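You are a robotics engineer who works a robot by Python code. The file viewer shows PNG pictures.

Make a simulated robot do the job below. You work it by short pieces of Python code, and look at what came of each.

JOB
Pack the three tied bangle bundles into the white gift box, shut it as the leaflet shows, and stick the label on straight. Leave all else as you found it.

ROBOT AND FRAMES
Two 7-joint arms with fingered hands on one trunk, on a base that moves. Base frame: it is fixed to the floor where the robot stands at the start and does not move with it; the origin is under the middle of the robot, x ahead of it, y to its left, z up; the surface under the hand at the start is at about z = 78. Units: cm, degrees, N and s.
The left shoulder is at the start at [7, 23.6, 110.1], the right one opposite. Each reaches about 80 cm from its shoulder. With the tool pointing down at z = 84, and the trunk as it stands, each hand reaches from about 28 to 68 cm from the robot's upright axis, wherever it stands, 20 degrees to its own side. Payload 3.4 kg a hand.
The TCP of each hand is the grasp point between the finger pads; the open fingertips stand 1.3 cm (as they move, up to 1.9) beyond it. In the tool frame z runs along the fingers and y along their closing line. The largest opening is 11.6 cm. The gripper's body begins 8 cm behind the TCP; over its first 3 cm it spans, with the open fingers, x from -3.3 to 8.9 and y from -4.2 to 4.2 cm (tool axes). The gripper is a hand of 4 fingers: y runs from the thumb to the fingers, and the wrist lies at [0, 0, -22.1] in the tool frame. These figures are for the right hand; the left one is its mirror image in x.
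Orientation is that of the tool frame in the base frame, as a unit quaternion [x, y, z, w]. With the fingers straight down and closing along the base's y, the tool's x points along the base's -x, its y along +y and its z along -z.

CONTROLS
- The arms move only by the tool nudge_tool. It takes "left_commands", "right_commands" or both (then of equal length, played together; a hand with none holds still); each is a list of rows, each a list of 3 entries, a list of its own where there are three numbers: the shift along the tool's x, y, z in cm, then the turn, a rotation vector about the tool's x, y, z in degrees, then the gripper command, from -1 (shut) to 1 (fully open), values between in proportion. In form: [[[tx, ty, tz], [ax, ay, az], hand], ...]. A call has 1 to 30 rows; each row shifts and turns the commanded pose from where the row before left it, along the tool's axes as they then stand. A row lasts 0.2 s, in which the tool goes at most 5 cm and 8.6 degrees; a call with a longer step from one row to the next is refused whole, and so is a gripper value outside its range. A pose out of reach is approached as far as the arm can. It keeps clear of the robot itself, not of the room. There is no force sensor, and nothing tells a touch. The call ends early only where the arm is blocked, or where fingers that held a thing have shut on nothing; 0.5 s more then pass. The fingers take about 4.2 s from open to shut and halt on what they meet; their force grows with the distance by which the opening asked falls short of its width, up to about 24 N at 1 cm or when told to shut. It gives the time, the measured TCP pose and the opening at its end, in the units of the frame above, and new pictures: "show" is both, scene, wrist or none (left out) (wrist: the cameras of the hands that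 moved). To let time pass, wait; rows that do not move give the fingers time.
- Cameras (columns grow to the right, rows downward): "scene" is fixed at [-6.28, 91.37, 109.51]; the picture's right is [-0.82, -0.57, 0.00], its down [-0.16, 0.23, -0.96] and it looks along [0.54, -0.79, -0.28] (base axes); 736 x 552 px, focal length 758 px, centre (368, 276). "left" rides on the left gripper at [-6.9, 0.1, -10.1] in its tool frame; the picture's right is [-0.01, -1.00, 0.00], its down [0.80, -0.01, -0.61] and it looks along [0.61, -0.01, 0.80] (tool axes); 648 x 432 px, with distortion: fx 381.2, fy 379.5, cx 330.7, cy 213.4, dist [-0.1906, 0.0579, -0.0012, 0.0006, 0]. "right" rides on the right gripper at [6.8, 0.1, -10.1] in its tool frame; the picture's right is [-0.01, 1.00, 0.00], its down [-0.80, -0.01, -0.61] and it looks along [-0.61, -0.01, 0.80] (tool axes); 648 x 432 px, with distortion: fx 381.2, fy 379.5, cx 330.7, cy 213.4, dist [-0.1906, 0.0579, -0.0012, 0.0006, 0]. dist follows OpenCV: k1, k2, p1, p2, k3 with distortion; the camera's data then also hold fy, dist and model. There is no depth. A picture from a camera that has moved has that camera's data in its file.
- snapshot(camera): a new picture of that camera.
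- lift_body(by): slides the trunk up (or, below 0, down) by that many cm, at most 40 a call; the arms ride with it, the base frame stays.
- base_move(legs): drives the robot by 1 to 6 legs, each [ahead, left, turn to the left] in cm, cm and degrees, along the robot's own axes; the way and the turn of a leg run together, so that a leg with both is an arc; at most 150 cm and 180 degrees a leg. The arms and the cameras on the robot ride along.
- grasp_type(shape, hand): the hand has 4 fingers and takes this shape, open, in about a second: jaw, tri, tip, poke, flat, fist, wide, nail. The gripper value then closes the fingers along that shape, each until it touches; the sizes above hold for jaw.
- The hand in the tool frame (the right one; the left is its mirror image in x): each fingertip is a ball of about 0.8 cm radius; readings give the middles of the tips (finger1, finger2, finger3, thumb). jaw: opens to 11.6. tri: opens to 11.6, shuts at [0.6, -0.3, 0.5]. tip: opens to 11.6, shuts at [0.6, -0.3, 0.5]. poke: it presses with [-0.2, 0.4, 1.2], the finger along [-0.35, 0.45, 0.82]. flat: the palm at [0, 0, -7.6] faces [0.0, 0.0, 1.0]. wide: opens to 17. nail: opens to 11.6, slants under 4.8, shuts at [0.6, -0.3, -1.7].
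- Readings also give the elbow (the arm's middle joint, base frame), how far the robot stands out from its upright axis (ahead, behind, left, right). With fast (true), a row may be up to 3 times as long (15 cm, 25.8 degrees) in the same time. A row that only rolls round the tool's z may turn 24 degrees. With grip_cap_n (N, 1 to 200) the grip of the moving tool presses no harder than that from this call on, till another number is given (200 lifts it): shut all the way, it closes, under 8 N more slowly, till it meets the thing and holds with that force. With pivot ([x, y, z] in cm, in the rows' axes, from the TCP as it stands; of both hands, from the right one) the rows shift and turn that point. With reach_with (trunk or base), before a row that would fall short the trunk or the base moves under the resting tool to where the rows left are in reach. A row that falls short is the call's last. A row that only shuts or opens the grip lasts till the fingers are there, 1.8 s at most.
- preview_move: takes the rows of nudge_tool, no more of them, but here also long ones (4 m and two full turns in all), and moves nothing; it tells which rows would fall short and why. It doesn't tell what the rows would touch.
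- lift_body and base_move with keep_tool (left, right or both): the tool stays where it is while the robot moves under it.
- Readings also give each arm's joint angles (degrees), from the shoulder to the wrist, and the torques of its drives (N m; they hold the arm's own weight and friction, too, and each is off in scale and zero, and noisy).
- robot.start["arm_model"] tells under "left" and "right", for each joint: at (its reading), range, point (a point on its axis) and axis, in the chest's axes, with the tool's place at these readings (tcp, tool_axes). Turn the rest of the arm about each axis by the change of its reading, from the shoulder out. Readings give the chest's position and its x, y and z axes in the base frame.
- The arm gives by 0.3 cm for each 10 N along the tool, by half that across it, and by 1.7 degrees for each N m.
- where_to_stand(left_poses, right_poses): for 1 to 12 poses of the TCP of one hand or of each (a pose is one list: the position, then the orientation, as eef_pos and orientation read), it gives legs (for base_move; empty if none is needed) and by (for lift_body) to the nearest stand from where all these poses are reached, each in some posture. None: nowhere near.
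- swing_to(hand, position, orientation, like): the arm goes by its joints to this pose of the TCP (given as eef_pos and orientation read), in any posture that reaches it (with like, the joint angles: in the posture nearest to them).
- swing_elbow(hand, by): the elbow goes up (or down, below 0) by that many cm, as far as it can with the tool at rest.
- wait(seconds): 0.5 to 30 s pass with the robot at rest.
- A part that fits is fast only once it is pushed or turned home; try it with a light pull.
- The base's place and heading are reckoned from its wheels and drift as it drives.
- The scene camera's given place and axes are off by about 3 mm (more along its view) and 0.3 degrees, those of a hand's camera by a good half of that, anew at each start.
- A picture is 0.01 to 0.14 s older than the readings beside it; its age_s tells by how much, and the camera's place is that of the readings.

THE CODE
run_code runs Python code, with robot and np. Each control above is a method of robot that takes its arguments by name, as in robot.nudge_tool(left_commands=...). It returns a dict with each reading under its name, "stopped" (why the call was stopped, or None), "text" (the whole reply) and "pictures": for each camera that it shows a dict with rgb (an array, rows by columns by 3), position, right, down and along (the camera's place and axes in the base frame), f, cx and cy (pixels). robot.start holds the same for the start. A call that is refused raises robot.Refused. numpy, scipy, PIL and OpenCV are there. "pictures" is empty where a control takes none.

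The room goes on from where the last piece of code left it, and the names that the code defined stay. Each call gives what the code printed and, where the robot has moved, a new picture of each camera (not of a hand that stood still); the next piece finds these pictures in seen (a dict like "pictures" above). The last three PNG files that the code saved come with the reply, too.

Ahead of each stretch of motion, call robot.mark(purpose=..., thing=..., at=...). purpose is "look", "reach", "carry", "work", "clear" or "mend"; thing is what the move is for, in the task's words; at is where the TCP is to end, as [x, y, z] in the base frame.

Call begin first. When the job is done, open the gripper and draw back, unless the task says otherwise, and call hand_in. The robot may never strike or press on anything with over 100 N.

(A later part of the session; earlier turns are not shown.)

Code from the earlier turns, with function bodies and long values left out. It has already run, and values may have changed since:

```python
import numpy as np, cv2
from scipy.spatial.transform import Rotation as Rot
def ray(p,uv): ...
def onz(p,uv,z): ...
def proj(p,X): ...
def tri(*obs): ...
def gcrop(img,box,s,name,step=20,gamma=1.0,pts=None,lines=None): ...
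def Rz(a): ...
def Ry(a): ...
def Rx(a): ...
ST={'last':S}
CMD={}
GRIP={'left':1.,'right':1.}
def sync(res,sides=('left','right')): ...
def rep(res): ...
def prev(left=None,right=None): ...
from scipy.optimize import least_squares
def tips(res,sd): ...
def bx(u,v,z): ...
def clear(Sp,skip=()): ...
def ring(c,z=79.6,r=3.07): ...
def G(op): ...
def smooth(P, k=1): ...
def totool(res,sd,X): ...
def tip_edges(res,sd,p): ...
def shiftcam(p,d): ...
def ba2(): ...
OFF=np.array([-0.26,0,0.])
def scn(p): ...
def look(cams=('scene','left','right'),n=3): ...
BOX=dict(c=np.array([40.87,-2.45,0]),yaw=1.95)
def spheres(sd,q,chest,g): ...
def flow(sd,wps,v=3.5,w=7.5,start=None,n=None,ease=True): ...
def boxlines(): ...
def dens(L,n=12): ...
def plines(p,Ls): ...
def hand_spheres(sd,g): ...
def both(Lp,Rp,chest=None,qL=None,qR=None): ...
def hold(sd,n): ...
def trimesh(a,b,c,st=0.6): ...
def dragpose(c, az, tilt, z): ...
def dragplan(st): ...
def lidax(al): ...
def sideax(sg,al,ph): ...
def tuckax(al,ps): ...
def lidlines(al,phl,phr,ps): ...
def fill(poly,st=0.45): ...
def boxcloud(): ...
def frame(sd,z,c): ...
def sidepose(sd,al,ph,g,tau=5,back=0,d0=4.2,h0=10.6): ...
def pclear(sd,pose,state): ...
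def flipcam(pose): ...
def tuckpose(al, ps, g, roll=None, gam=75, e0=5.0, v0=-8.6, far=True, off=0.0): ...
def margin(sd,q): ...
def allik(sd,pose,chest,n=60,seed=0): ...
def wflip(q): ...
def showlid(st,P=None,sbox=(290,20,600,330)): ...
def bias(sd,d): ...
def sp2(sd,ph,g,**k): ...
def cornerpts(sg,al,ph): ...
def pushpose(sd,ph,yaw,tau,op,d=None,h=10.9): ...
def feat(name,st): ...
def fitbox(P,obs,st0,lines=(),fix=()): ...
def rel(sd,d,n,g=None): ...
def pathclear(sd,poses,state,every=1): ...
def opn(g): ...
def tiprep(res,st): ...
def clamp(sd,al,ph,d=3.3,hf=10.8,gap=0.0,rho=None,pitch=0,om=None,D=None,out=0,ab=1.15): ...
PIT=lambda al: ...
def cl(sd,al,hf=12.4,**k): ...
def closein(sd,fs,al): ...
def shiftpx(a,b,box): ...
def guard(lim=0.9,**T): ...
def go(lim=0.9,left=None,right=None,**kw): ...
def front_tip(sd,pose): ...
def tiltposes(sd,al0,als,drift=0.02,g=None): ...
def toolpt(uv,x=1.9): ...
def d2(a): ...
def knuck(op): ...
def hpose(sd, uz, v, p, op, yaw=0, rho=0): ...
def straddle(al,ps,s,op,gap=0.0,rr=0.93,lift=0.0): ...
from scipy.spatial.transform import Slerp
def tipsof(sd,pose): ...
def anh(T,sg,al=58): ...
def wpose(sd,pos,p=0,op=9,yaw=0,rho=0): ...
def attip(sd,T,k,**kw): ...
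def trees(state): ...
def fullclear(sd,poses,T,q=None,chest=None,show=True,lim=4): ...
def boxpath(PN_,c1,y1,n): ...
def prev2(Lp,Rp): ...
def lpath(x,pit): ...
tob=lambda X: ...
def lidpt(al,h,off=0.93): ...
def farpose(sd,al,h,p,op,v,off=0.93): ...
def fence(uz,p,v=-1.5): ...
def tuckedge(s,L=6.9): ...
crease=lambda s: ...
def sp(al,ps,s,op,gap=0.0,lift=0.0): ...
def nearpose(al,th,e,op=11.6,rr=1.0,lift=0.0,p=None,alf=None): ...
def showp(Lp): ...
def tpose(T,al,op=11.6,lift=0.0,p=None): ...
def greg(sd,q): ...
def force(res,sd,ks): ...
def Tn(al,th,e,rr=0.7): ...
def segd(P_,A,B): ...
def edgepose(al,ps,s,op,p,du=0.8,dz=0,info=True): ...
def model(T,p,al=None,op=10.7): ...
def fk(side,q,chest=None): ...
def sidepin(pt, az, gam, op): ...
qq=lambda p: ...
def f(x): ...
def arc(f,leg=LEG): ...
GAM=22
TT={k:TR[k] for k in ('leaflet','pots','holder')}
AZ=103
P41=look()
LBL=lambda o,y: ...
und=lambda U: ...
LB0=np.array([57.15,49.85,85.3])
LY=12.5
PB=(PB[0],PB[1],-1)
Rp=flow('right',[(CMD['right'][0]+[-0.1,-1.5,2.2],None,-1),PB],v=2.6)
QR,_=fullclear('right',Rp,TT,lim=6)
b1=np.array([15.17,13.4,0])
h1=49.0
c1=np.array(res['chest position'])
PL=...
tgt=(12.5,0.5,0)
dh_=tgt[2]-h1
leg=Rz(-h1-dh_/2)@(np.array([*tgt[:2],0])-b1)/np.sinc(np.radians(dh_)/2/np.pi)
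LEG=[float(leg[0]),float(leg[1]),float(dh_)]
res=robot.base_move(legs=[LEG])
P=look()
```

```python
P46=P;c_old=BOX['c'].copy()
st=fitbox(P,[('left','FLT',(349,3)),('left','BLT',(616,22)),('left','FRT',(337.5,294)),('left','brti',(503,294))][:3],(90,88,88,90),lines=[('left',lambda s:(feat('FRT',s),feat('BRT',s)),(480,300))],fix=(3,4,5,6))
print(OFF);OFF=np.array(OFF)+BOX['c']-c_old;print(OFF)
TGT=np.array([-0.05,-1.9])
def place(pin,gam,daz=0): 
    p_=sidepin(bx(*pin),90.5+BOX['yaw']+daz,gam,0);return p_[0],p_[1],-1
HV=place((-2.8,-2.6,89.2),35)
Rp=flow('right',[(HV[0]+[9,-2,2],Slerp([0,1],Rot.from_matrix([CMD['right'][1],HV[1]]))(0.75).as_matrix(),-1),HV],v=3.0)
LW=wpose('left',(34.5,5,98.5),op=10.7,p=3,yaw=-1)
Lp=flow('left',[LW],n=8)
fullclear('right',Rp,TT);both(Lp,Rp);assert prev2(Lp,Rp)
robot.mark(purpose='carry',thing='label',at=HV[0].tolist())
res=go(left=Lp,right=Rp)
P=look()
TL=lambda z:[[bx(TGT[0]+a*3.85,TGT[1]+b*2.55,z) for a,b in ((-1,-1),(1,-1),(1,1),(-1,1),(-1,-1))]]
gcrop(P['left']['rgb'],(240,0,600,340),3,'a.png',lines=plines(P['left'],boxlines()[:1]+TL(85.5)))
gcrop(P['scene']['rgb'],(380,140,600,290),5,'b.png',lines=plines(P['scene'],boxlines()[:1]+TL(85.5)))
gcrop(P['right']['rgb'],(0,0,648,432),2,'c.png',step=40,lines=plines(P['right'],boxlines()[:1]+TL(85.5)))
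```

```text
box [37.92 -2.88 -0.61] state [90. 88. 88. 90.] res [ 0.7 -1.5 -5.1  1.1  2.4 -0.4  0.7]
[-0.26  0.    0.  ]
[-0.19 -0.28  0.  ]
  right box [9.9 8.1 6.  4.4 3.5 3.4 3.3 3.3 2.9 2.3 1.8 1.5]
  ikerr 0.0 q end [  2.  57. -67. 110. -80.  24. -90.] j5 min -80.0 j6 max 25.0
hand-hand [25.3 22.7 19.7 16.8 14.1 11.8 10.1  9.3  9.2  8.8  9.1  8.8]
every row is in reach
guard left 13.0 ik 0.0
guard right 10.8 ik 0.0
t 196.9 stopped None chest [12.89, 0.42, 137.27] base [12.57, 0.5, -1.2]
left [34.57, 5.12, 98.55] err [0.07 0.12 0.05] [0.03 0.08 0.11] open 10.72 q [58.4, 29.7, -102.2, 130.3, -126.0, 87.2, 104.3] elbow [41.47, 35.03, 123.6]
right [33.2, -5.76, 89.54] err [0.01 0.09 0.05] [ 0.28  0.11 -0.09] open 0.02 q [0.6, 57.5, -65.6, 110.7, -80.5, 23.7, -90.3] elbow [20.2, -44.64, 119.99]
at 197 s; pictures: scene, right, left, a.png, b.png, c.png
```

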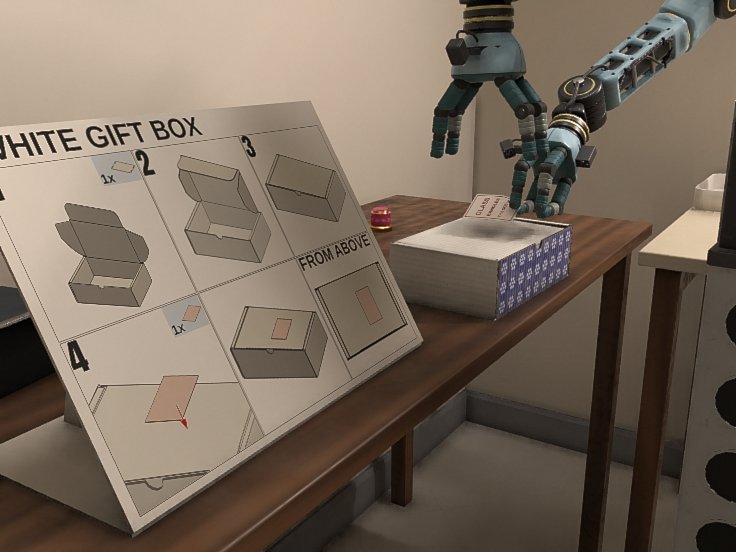

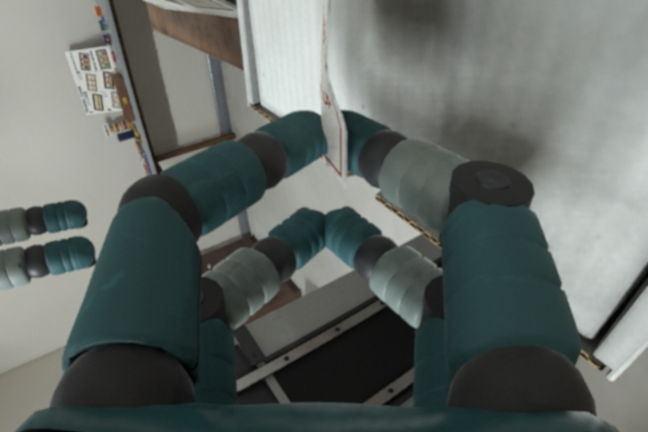

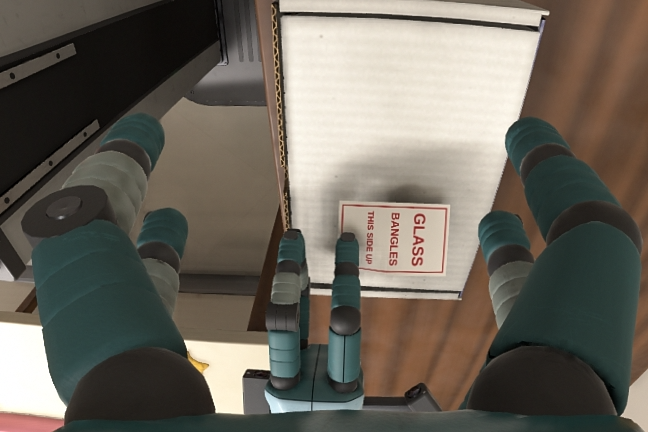

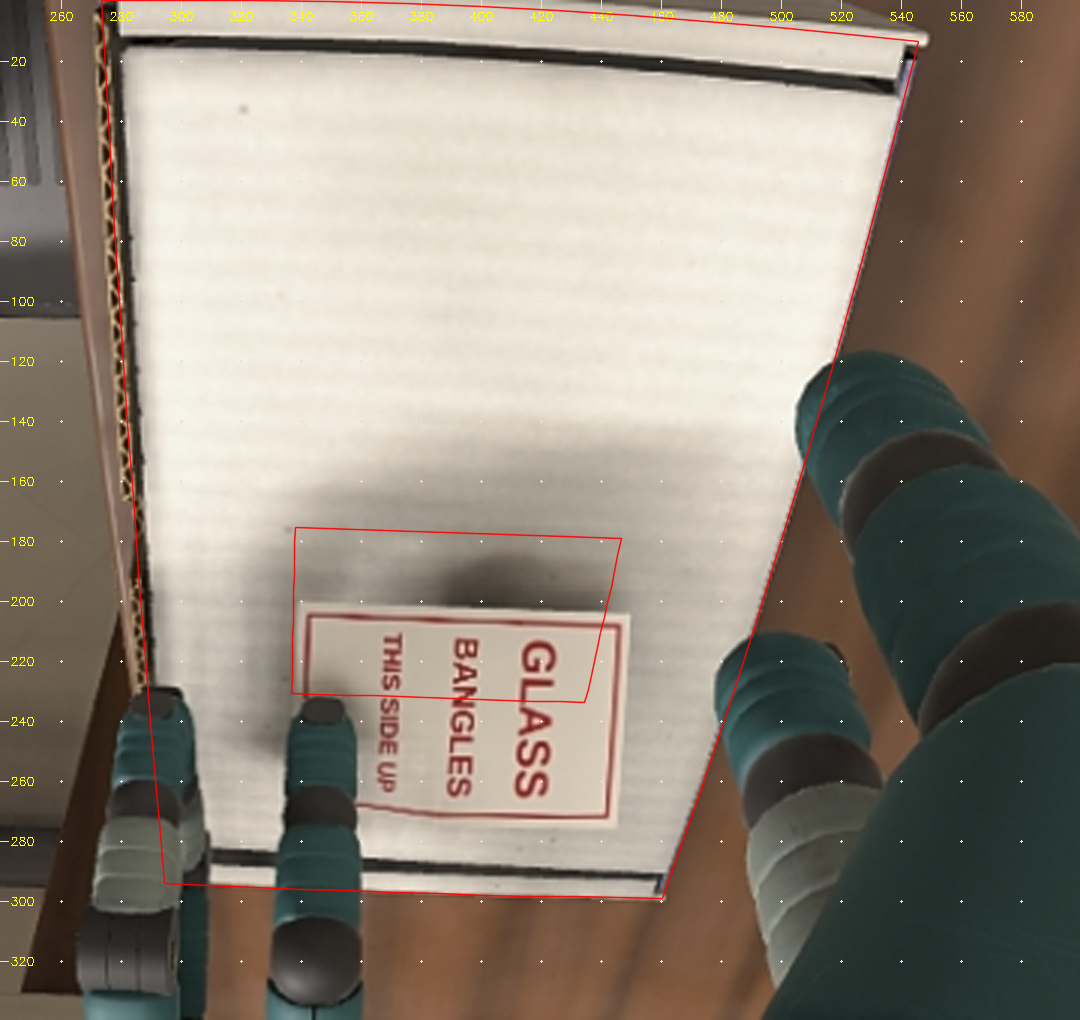

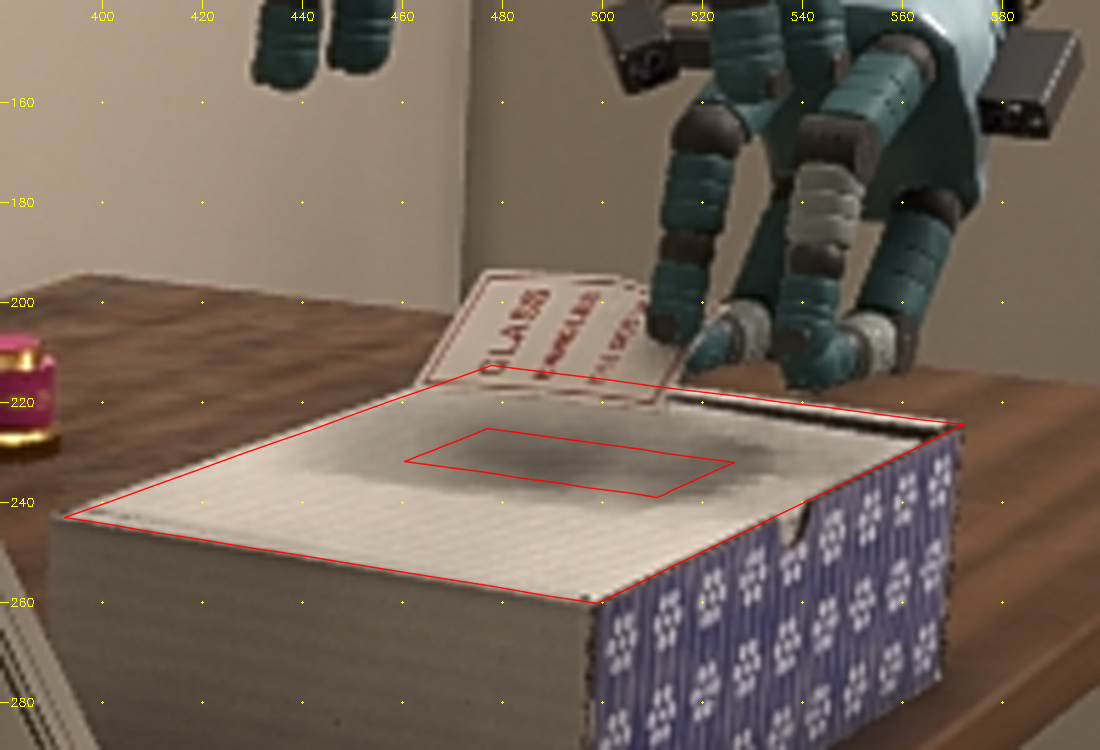

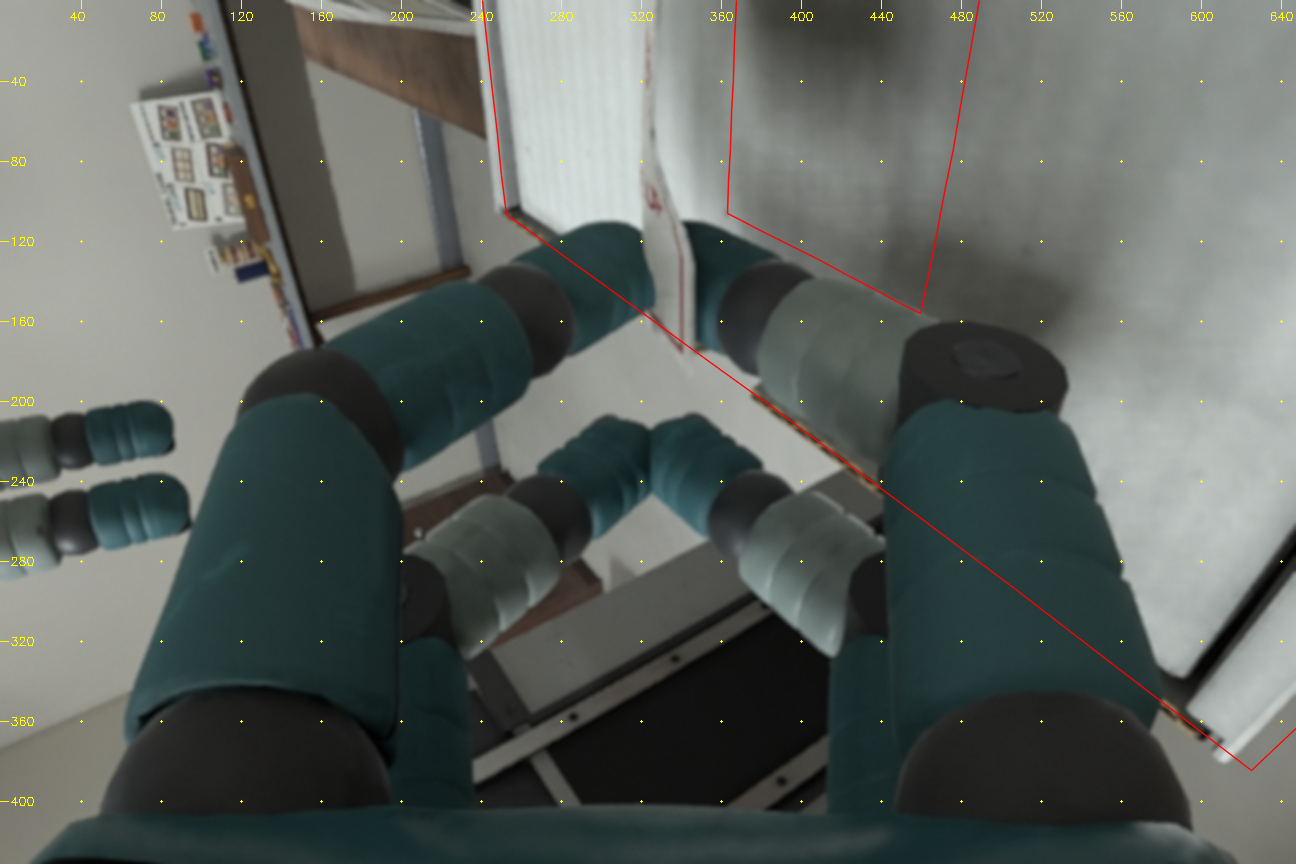

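```python
P47=P;RES47=res
L=P['left']
for n_,uvs in (('BLT,BRT',[(549,11),(461.5,299)]),('front outer',[(272.3,10),(276.5,100),(283.7,220)]),('notch',[(283,166),(285,193)]),('left wall inner',[(285,11.5),(400,14),(530,25)]),('right wall inner',[(312,287),(380,290),(455,293)]),('right outer',[(312,294),(380,296.3),(450,298.5)]),('lid back',[(538,35),(520,105),(470,260)]),('lid front',[(281,20),(290,220)])):
    print(n_,[tob(onz(L,uv,85.65))[:2].round(2).tolist() for uv in uvs])
print('scene',[tob(onz(P['scene'],uv,85.65))[:2].round(2).tolist() for uv in [(498,260.3),(389.5,242.3),(572,224)]])
gcrop(L['rgb'],(325,190,465,290),8,'a.png',step=10);gcrop(P['scene']['rgb'],(450,185,530,235),12,'b.png',step=10)
```

```text
BLT,BRT [[7.81, 12.29], [7.76, -12.16]]
front outer [[-7.74, 11.59], [-7.83, 6.19], [-7.99, -3.45]]
notch [[-7.71, 1.38], [-7.72, -0.91]]
left wall inner [[-7.03, 11.5], [-0.64, 11.48], [6.89, 11.43]]
right wall inner [[-6.0, -11.07], [0.08, -11.14], [6.95, -11.33]]
right outer [[-6.02, -12.04], [0.16, -12.01], [6.66, -12.11]]
lid back [[7.52, 10.92], [7.53, 6.54], [7.3, -7.1]]
lid front [[-7.27, 11.03], [-7.5, -3.42]]
scene [[-7.58, 12.25], [8.19, 12.04], [-7.49, -12.45]]
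at 197 s; pictures: a.png, b.png
```

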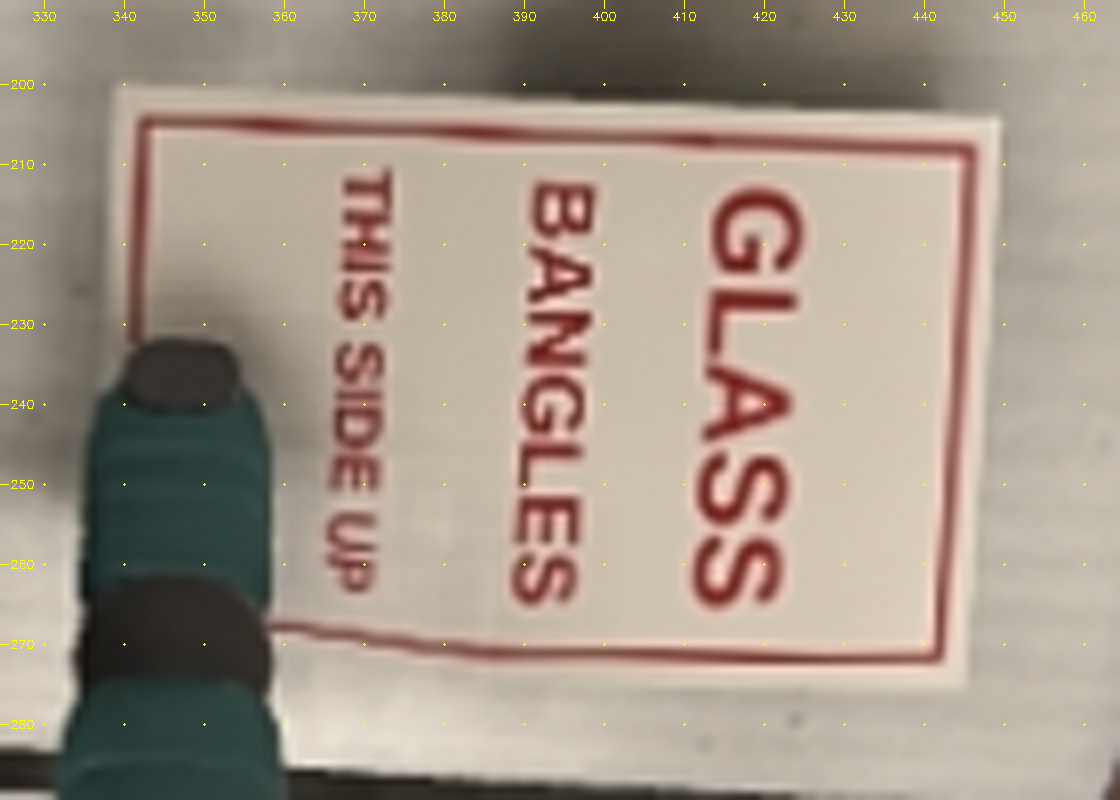

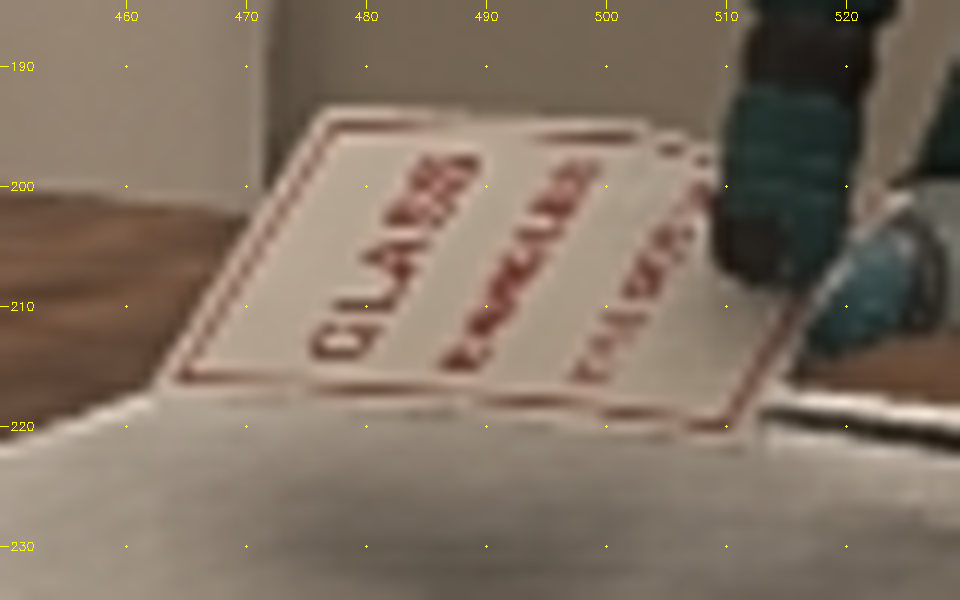

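```python
BOX.update(c=bx(-0.08,0.14,0),yaw=BOX['yaw']-0.6);print(BOX)
def regscene(S_):
    U=[(498,260.3),(389.5,242.3),(572,224),(494.5,319.5),(567.5,275.5)];X=[bx(-7.8,12.2,85.65),bx(7.8,12.2,85.65),bx(-7.8,-12.2,85.65),bx(-7.8,12.2,78.05),bx(-7.8,-12.2,78.05)]
    r_=least_squares(lambda d:np.r_[np.concatenate([proj(shiftcam(S_,d),x)[0]-u for x,u in zip(X,U)]),d/0.7],np.zeros(3));print(r_.x,r_.fun.round(1));return r_.x
dS=regscene(P['scene']);S_=shiftcam(P['scene'],dS)
C3=[tri((L,a),(S_,b)) for a,b in (((342.6,204.6),(510,220.2)),((446,207.8),(464.2,216)),((442,271.8),(477,194.8)))]
X3=np.array([tob(c[0]) for c in C3]);print(X3.round(2),[c[1] for c in C3],np.linalg.norm(X3[1]-X3[0]),np.linalg.norm(X3[2]-X3[1]))
nl=np.cross(C3[1][0]-C3[0][0],C3[1][0]-C3[2][0]);nl/=np.linalg.norm(nl);print('normal',nl@Rz(BOX['yaw']))
def hit(cam,uv,p0,n_):
    o,d=ray(cam,uv);return o+d*((p0-o)@n_)/(d@n_)
CN=np.array([hit(L,uv,C3[0][0],nl) for uv in ((338.8,200.2),(449.7,204),(445,275.5))]);print(tob(CN).round(2),np.linalg.norm(CN[1]-CN[0]),np.linalg.norm(CN[2]-CN[1]))
print(tob(tips(res,'right')).round(2).tolist())
# height of the lid from a speck seen in three left views
print(tob(tri((P41['left'],(344,31.3)),(P46['left'],(394.7,40)),(P47['left'],(320.7,35.7)))[0]),tob(tri((P41['left'],(353,171.5)),(P46['left'],(396,178.5)),(P47['left'],(335.5,175.7)))[0]))
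```

```text
{'c': array([37.84, -2.74,  0.  ]), 'yaw': np.float64(-1.2100343819998542)}
[-0.32  0.05 -0.42] [-0.5 -0.1 -0.   0.3 -0.1  0.4  0.2  0.3  0.6 -0.9 -0.5  0.1 -0.6]
[[-3.42 -0.39 87.81]
 [ 3.62 -0.48 87.54]
 [ 3.64 -4.18 90.02]] [[0.01, 0.01], [0.01, 0.01], [0.01, 0.01]] 7.047575881372796 4.450835505273559
normal [0.04 0.55 0.83]
[[-3.68 -0.14 87.66]
 [ 3.87 -0.26 87.39]
 [ 3.89 -4.4  90.15]] 7.557668832523814 4.97601789236598
[[-2.72, -3.11, 88.89], [-6.4, -3.02, 88.91], [-6.51, -2.52, 89.79], [-2.67, -2.4, 89.9]]
[-5.08 10.13 86.4 ] [-4.01  0.99 86.45]
at 197 s; pictures: none, as the robot has not moved
```

```python
Bz=Rz(BOX['yaw']);e0=C3[1][0]-C3[0][0];e0/=np.linalg.norm(e0);e1=Bz@[1,0,0.021];e1/=np.linalg.norm(e1)
Rc=Rot.from_rotvec(-np.radians(7)*e1).as_matrix()@Rot.from_rotvec(np.cross(e0,e1)).as_matrix()
M0=(CN[0]+CN[1])/2
def lay(v,z): return (bx(-0.05,v,z)+Rc@(CMD['right'][0]-M0),Rc@CMD['right'][1],-1)
D1=lay(0.6,86.0);D2=lay(0.6,85.4)
print(tob(tipsof('right',D2)).round(2).tolist(),np.degrees(np.arcsin(-D2[1][2,2])));h=hand_spheres('right',-1);H=D2[0]+h[:,:3]@D2[1].T;print('lowest',(H[:,2]-h[:,3]).min())
Rp=flow('right',[D1],n=4)+[lay(0.6,85.65),D2]
robot.mark(purpose='carry',thing='label',at=D2[0].tolist())
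res=go(right=Rp);print(force(res,'right',(0,3)),tob(tips(res,'right')).round(2).tolist())
P=look()
TL=lambda z:[[bx(TGT[0]+a*3.78,TGT[1]+b*2.5,z+a*0.08) for a,b in ((-1,-1),(1,-1),(1,1),(-1,1),(-1,-1))]]
def showlab(P):
    gcrop(P['left']['rgb'],(310,150,470,280),7,'a.png',step=10,lines=plines(P['left'],TL(85.5)));gcrop(P['scene']['rgb'],(445,190,555,255),10,'b.png',step=10,lines=plines(shiftcam(P['scene'],dS),TL(85.5)))
showlab(P)
```

```text
[[-2.85, -2.33, 86.63], [-6.64, -2.47, 86.42], [-6.74, -1.4, 87.61], [-2.95, -1.26, 87.81]] 42.03217190972439
lowest 85.62073633608038
guard right 24.8 ik 0.0
t 198.5 stopped None chest [12.9, 0.43, 137.29] base [12.57, 0.5, -1.2]
left [34.57, 5.12, 98.55] err [0.07 0.12 0.05] [0.03 0.08 0.11] open 10.72 q [58.4, 29.7, -102.2, 130.3, -126.0, 87.2, 104.3] elbow [41.47, 35.03, 123.6]
right [33.02, -4.68, 87.56] err [0.03 0.19 0.11] [ 0.4  -0.28 -0.02] open 0.02 q [5.1, 54.8, -72.5, 111.5, -110.5, 21.0, -64.0] elbow [21.37, -43.95, 119.2]
(array([ 3.2,  6.3, -9.9]), array([-0.6,  0.3, -0.3,  0. , -0. , -0.2,  0.2])) [[-2.89, -2.08, 87.03], [-6.56, -2.05, 86.81], [-6.73, -1.46, 87.61], [-2.91, -1.25, 87.95]]
at 199 s; pictures: scene, right, a.png, b.png
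```

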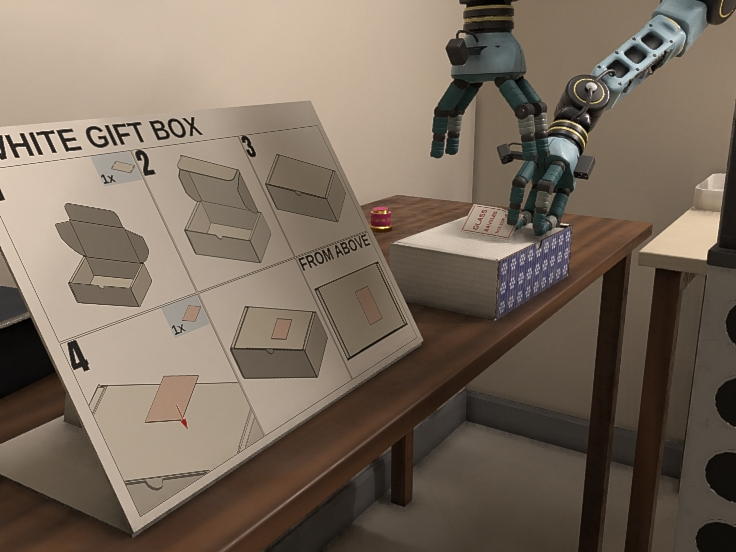

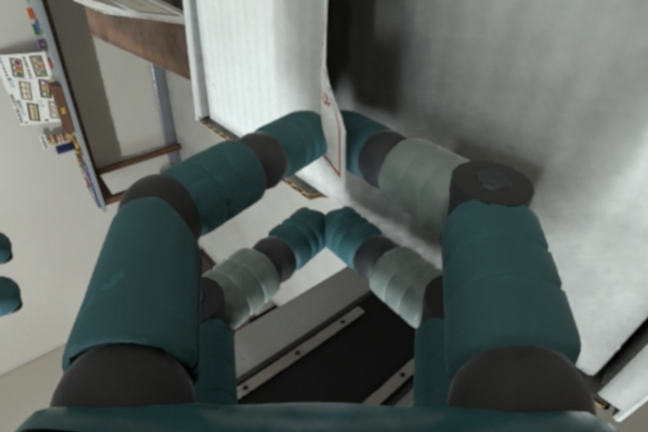

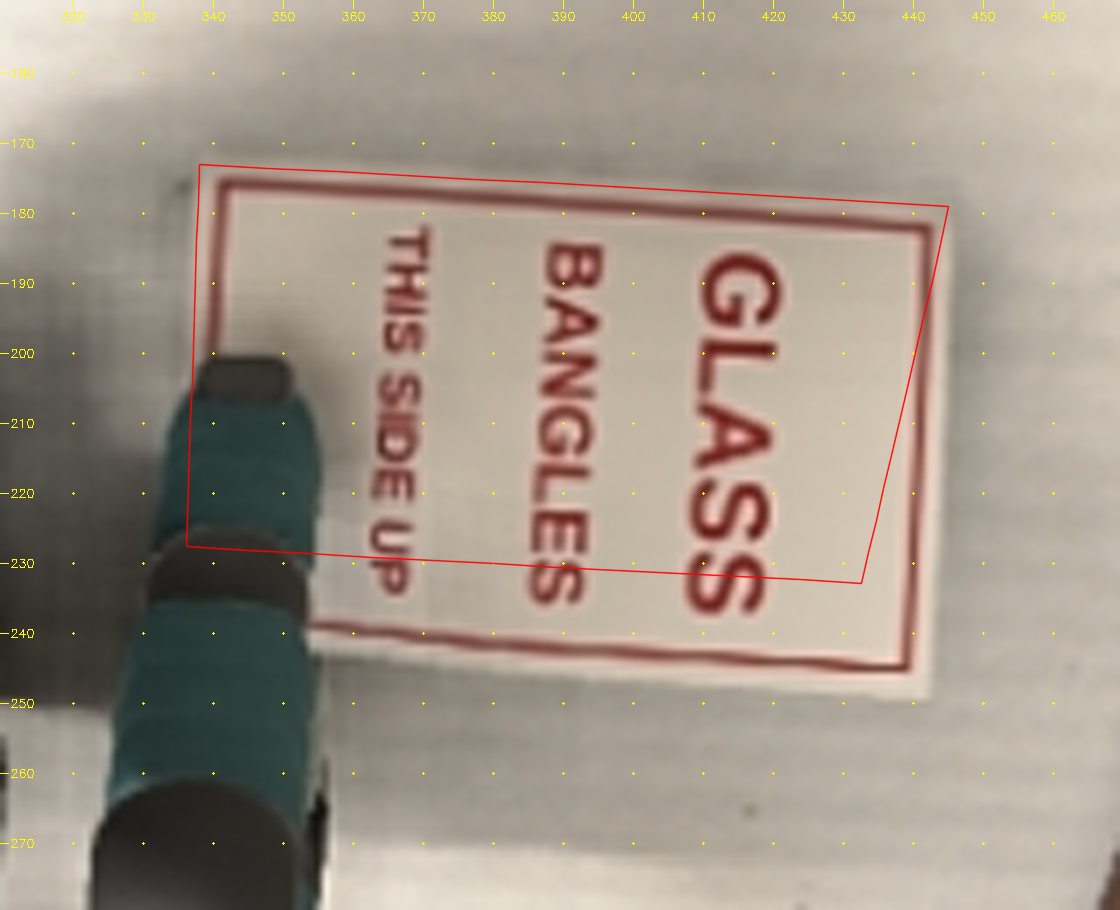

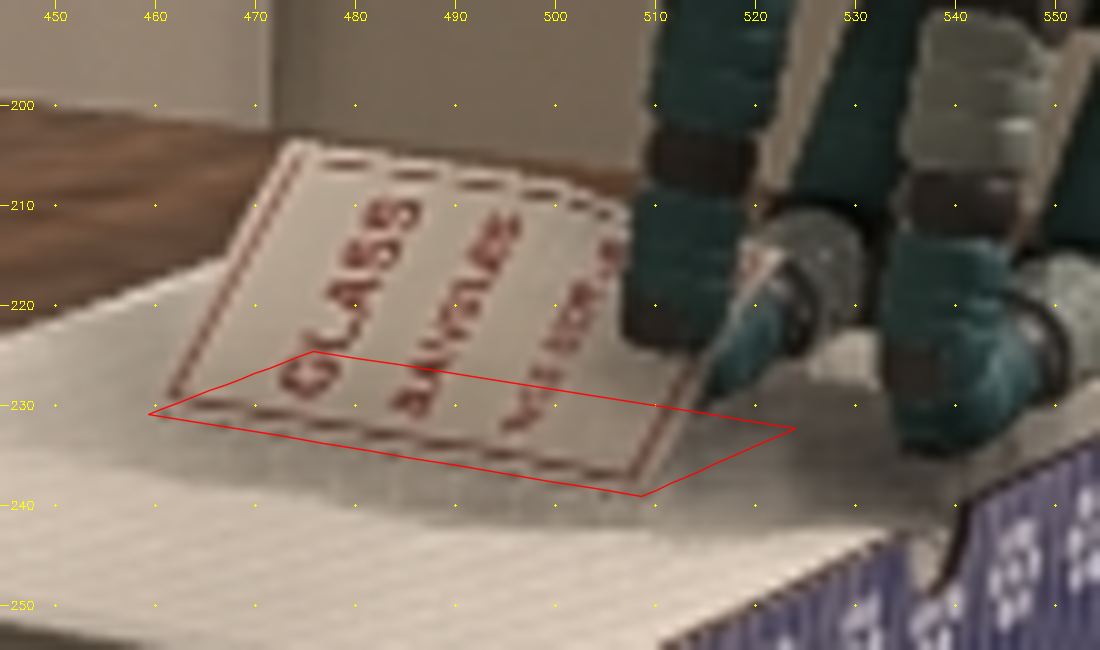

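```python
P48=P
E_=bx(-0.05,0.6,85.4);Rk=Rot.from_rotvec(-np.radians(4)*e1).as_matrix()
D3=(E_+Rk@(D2[0]-E_),Rk@D2[1],-1)
robot.mark(purpose='clear',thing='label',at=(D3[0]+[0,-4,0.5]).tolist())
res=go(right=[D3,(D3[0],D3[1],G(1.3))]);print(force(res,'right',(0,3)),tob(tips(res,'right')).round(2).tolist())
P=look();showlab(P);gcrop(P['right']['rgb'],(200,0,560,300),3,'c.png')
```

```text
guard right 24.3 ik 0.0
t 200.8 stopped None chest [12.9, 0.44, 137.29] base [12.57, 0.5, -1.2]
left [34.57, 5.12, 98.55] err [0.07 0.12 0.05] [0.03 0.08 0.11] open 10.72 q [58.4, 29.7, -102.2, 130.3, -126.0, 87.2, 104.3] elbow [41.47, 35.03, 123.6]
right [32.98, -4.62, 87.54] err [-0.01  0.09 -0.1 ] [ 0.13 -0.04 -0.02] open 1.22 q [2.7, 53.6, -69.3, 114.2, -124.6, 26.5, -51.2] elbow [21.23, -43.47, 118.89]
(array([ 2.9,  5.6, -9.7]), array([-0.1,  0.6, -0.5, -0.2,  0. , -0.2,  0.1])) [[-2.74, -2.62, 86.33], [-6.62, -2.74, 86.09], [-6.79, -0.76, 88.1], [-3.01, -0.63, 88.28]]
at 201 s; pictures: scene, right, a.png, b.png, c.png
```

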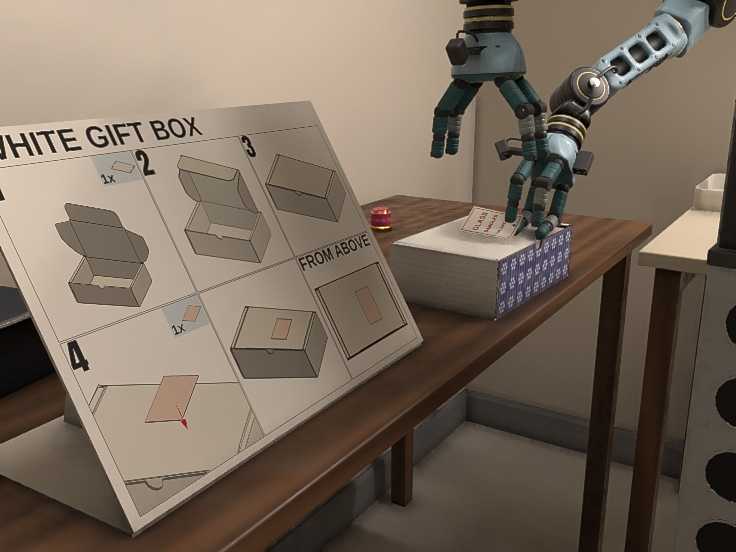

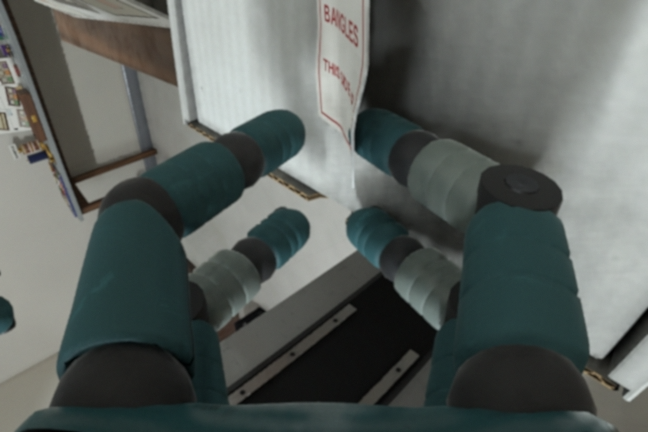

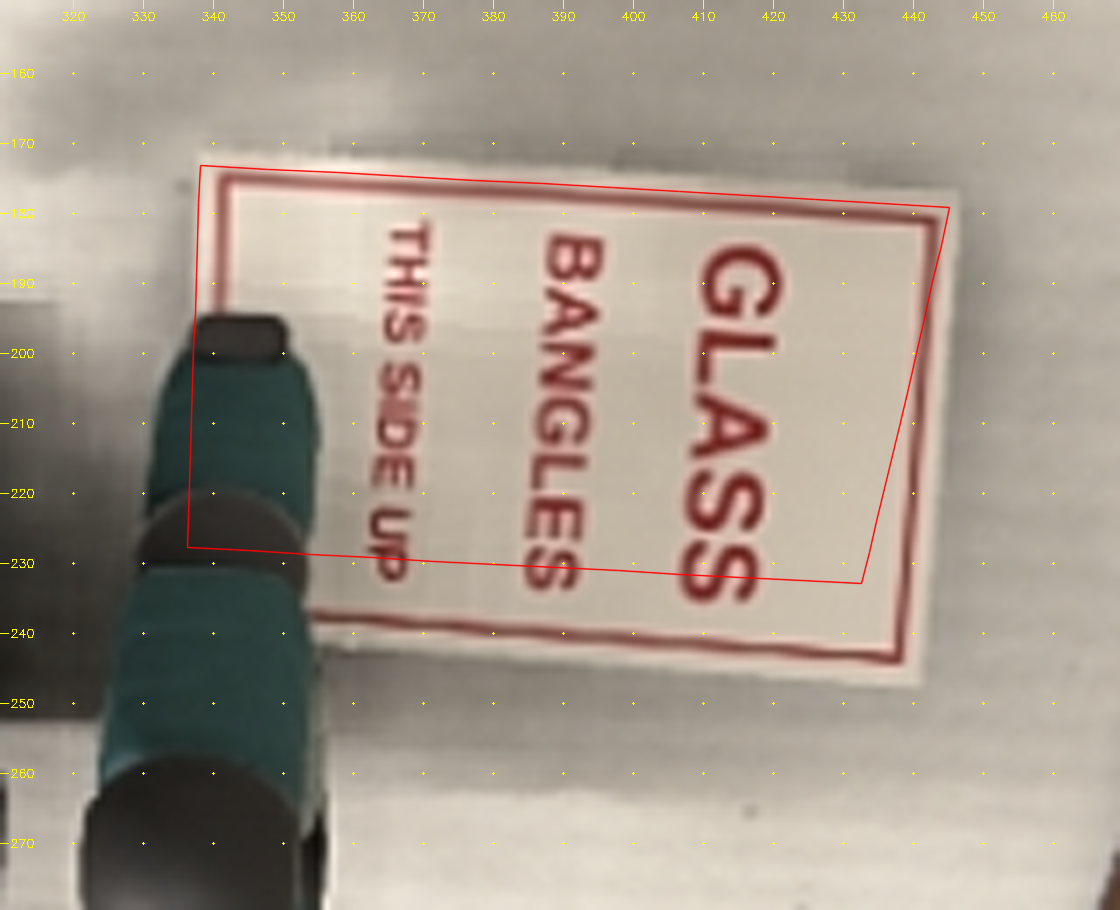

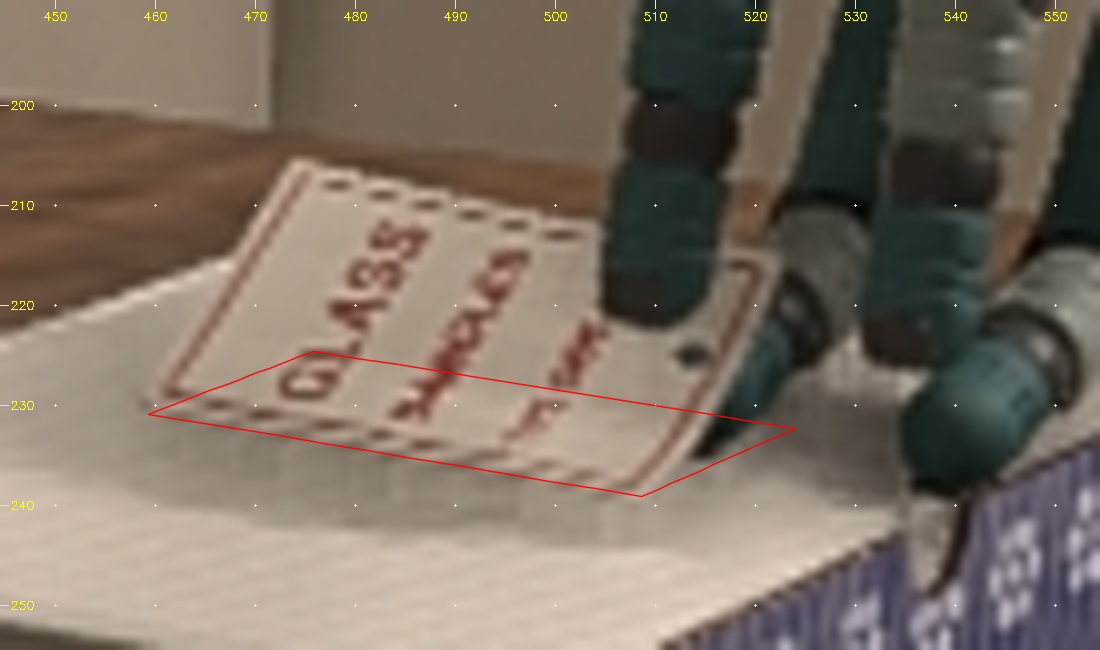

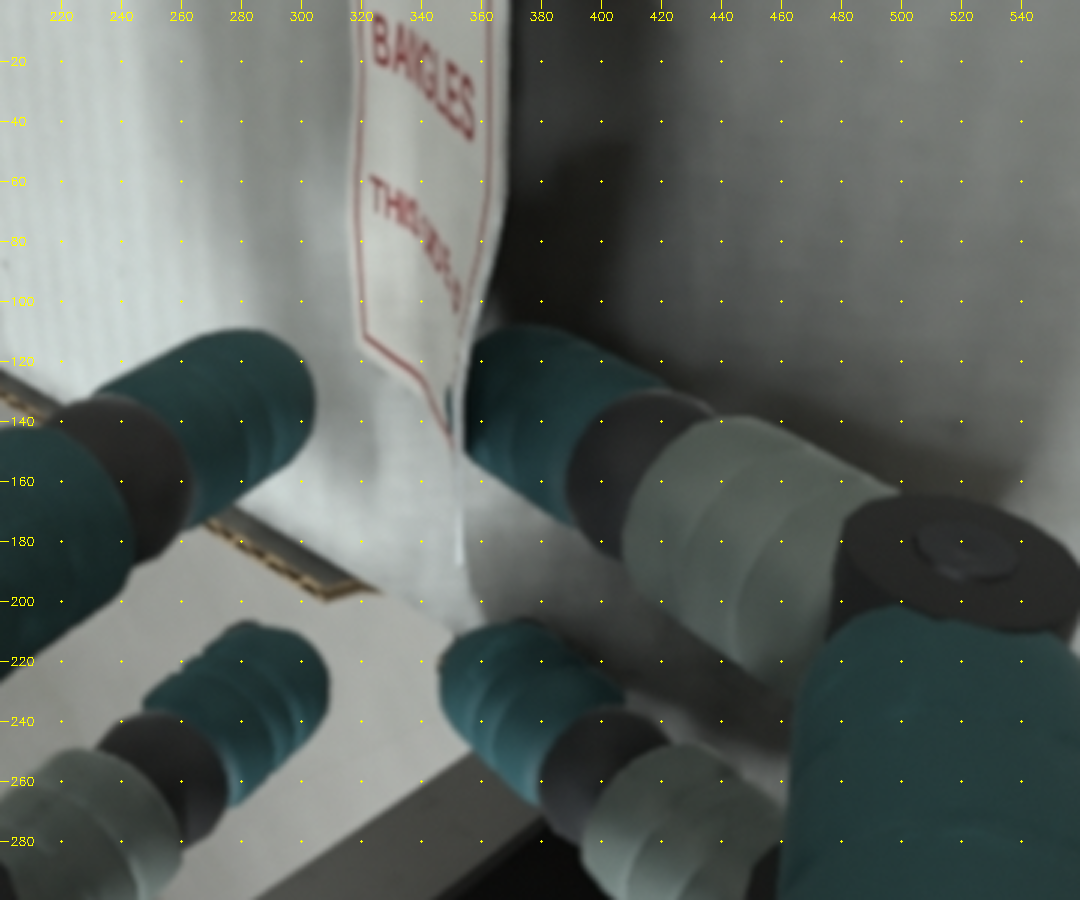

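```python
P49=P
def press(u,v,dz):
    # left hand, its two inner fingertips (3.8 apart along the box's depth) centred at (u,v), dz above first touch
    R=Bz@Ry(-1.2)@Rx(3.5)@wpose('left',(0,0,0),yaw=-90)[1];q=(np.zeros(3),R,G(10.7));T=tipsof('left',q);k=np.argsort(T[:,1])[:2]
    return bx(u,v,86.37+0.021*u+dz)-T[k].mean(0),R,G(10.7)
T1=press(1.2,-0.05,-0.28);print(tob(tipsof('left',T1)).round(2).tolist())
Lp=flow('left',[press(1.6,1.6,3.0),press(1.25,0.2,0.9)],v=2.5)+[press(1.2,0.05,0.4),press(1.2,0,0),T1,T1]
fullclear('left',Lp,{k:TT[k] for k in ('leaflet','pots')},lim=8);both(Lp,hold('right',1));assert prev2(Lp,hold('right',1))
robot.mark(purpose='work',thing='label',at=T1[0].tolist())
res=go(left=Lp);print(force(res,'left',(2,3)),tob(tips(res,'left')).round(2).tolist())
P=look();gcrop(P['left']['rgb'],(0,0,648,432),2,'a.png',step=40,lines=plines(P['left'],TL(85.5)));gcrop(P['scene']['rgb'],(425,180,565,265),8,'b.png',step=10,lines=plines(shiftcam(P['scene'],dS),TL(85.5)));gcrop(P['right']['rgb'],(200,0,560,300),3,'c.png')
```

```text
[[-0.72, 12.23, 86.83], [3.08, 12.23, 86.91], [3.1, -0.05, 86.15], [-0.7, -0.05, 86.08]]
  ikerr 0.0 q end [  64.   15. -121.  104. -127.   67.   15.] j5 min -127.0 j6 max 86.0
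hand-hand [7.6 8.  8.1 7.8 7.3 6.8 6.2 5.5 4.8 4.2 3.5 2.8 2.1 1.3 0.9 0.8 0.8 0.8 0.8]
every row is in reach
guard left 9.5 ik 0.0
t 205.0 stopped None chest [12.89, 0.41, 137.25] base [12.57, 0.5, -1.2]
left [39.14, 3.34, 87.14] err [-0.01  0.04  0.15] [-0.51 -0.02 -0.09] open 10.64 q [63.9, 15.0, -120.8, 104.3, -128.0, 67.3, 15.3] elbow [43.72, 28.21, 123.94]
right [32.97, -4.62, 87.52] err [-0.02  0.09 -0.12] [ 0.13 -0.04 -0.02] open 1.21 q [2.7, 53.6, -69.3, 114.3, -124.7, 26.6, -51.1] elbow [21.23, -43.47, 118.89]
(array([ 1.2, -0.4, -1.6]), array([-0.5, -0.4,  0.5, -0.4,  0.1,  0.1, -0.1])) [[3.08, 12.35, 86.94], [-0.82, 12.33, 86.87], [-0.67, -0.07, 86.36], [2.89, -0.13, 86.36]]
at 205 s; pictures: scene, left, a.png, b.png, c.png
```

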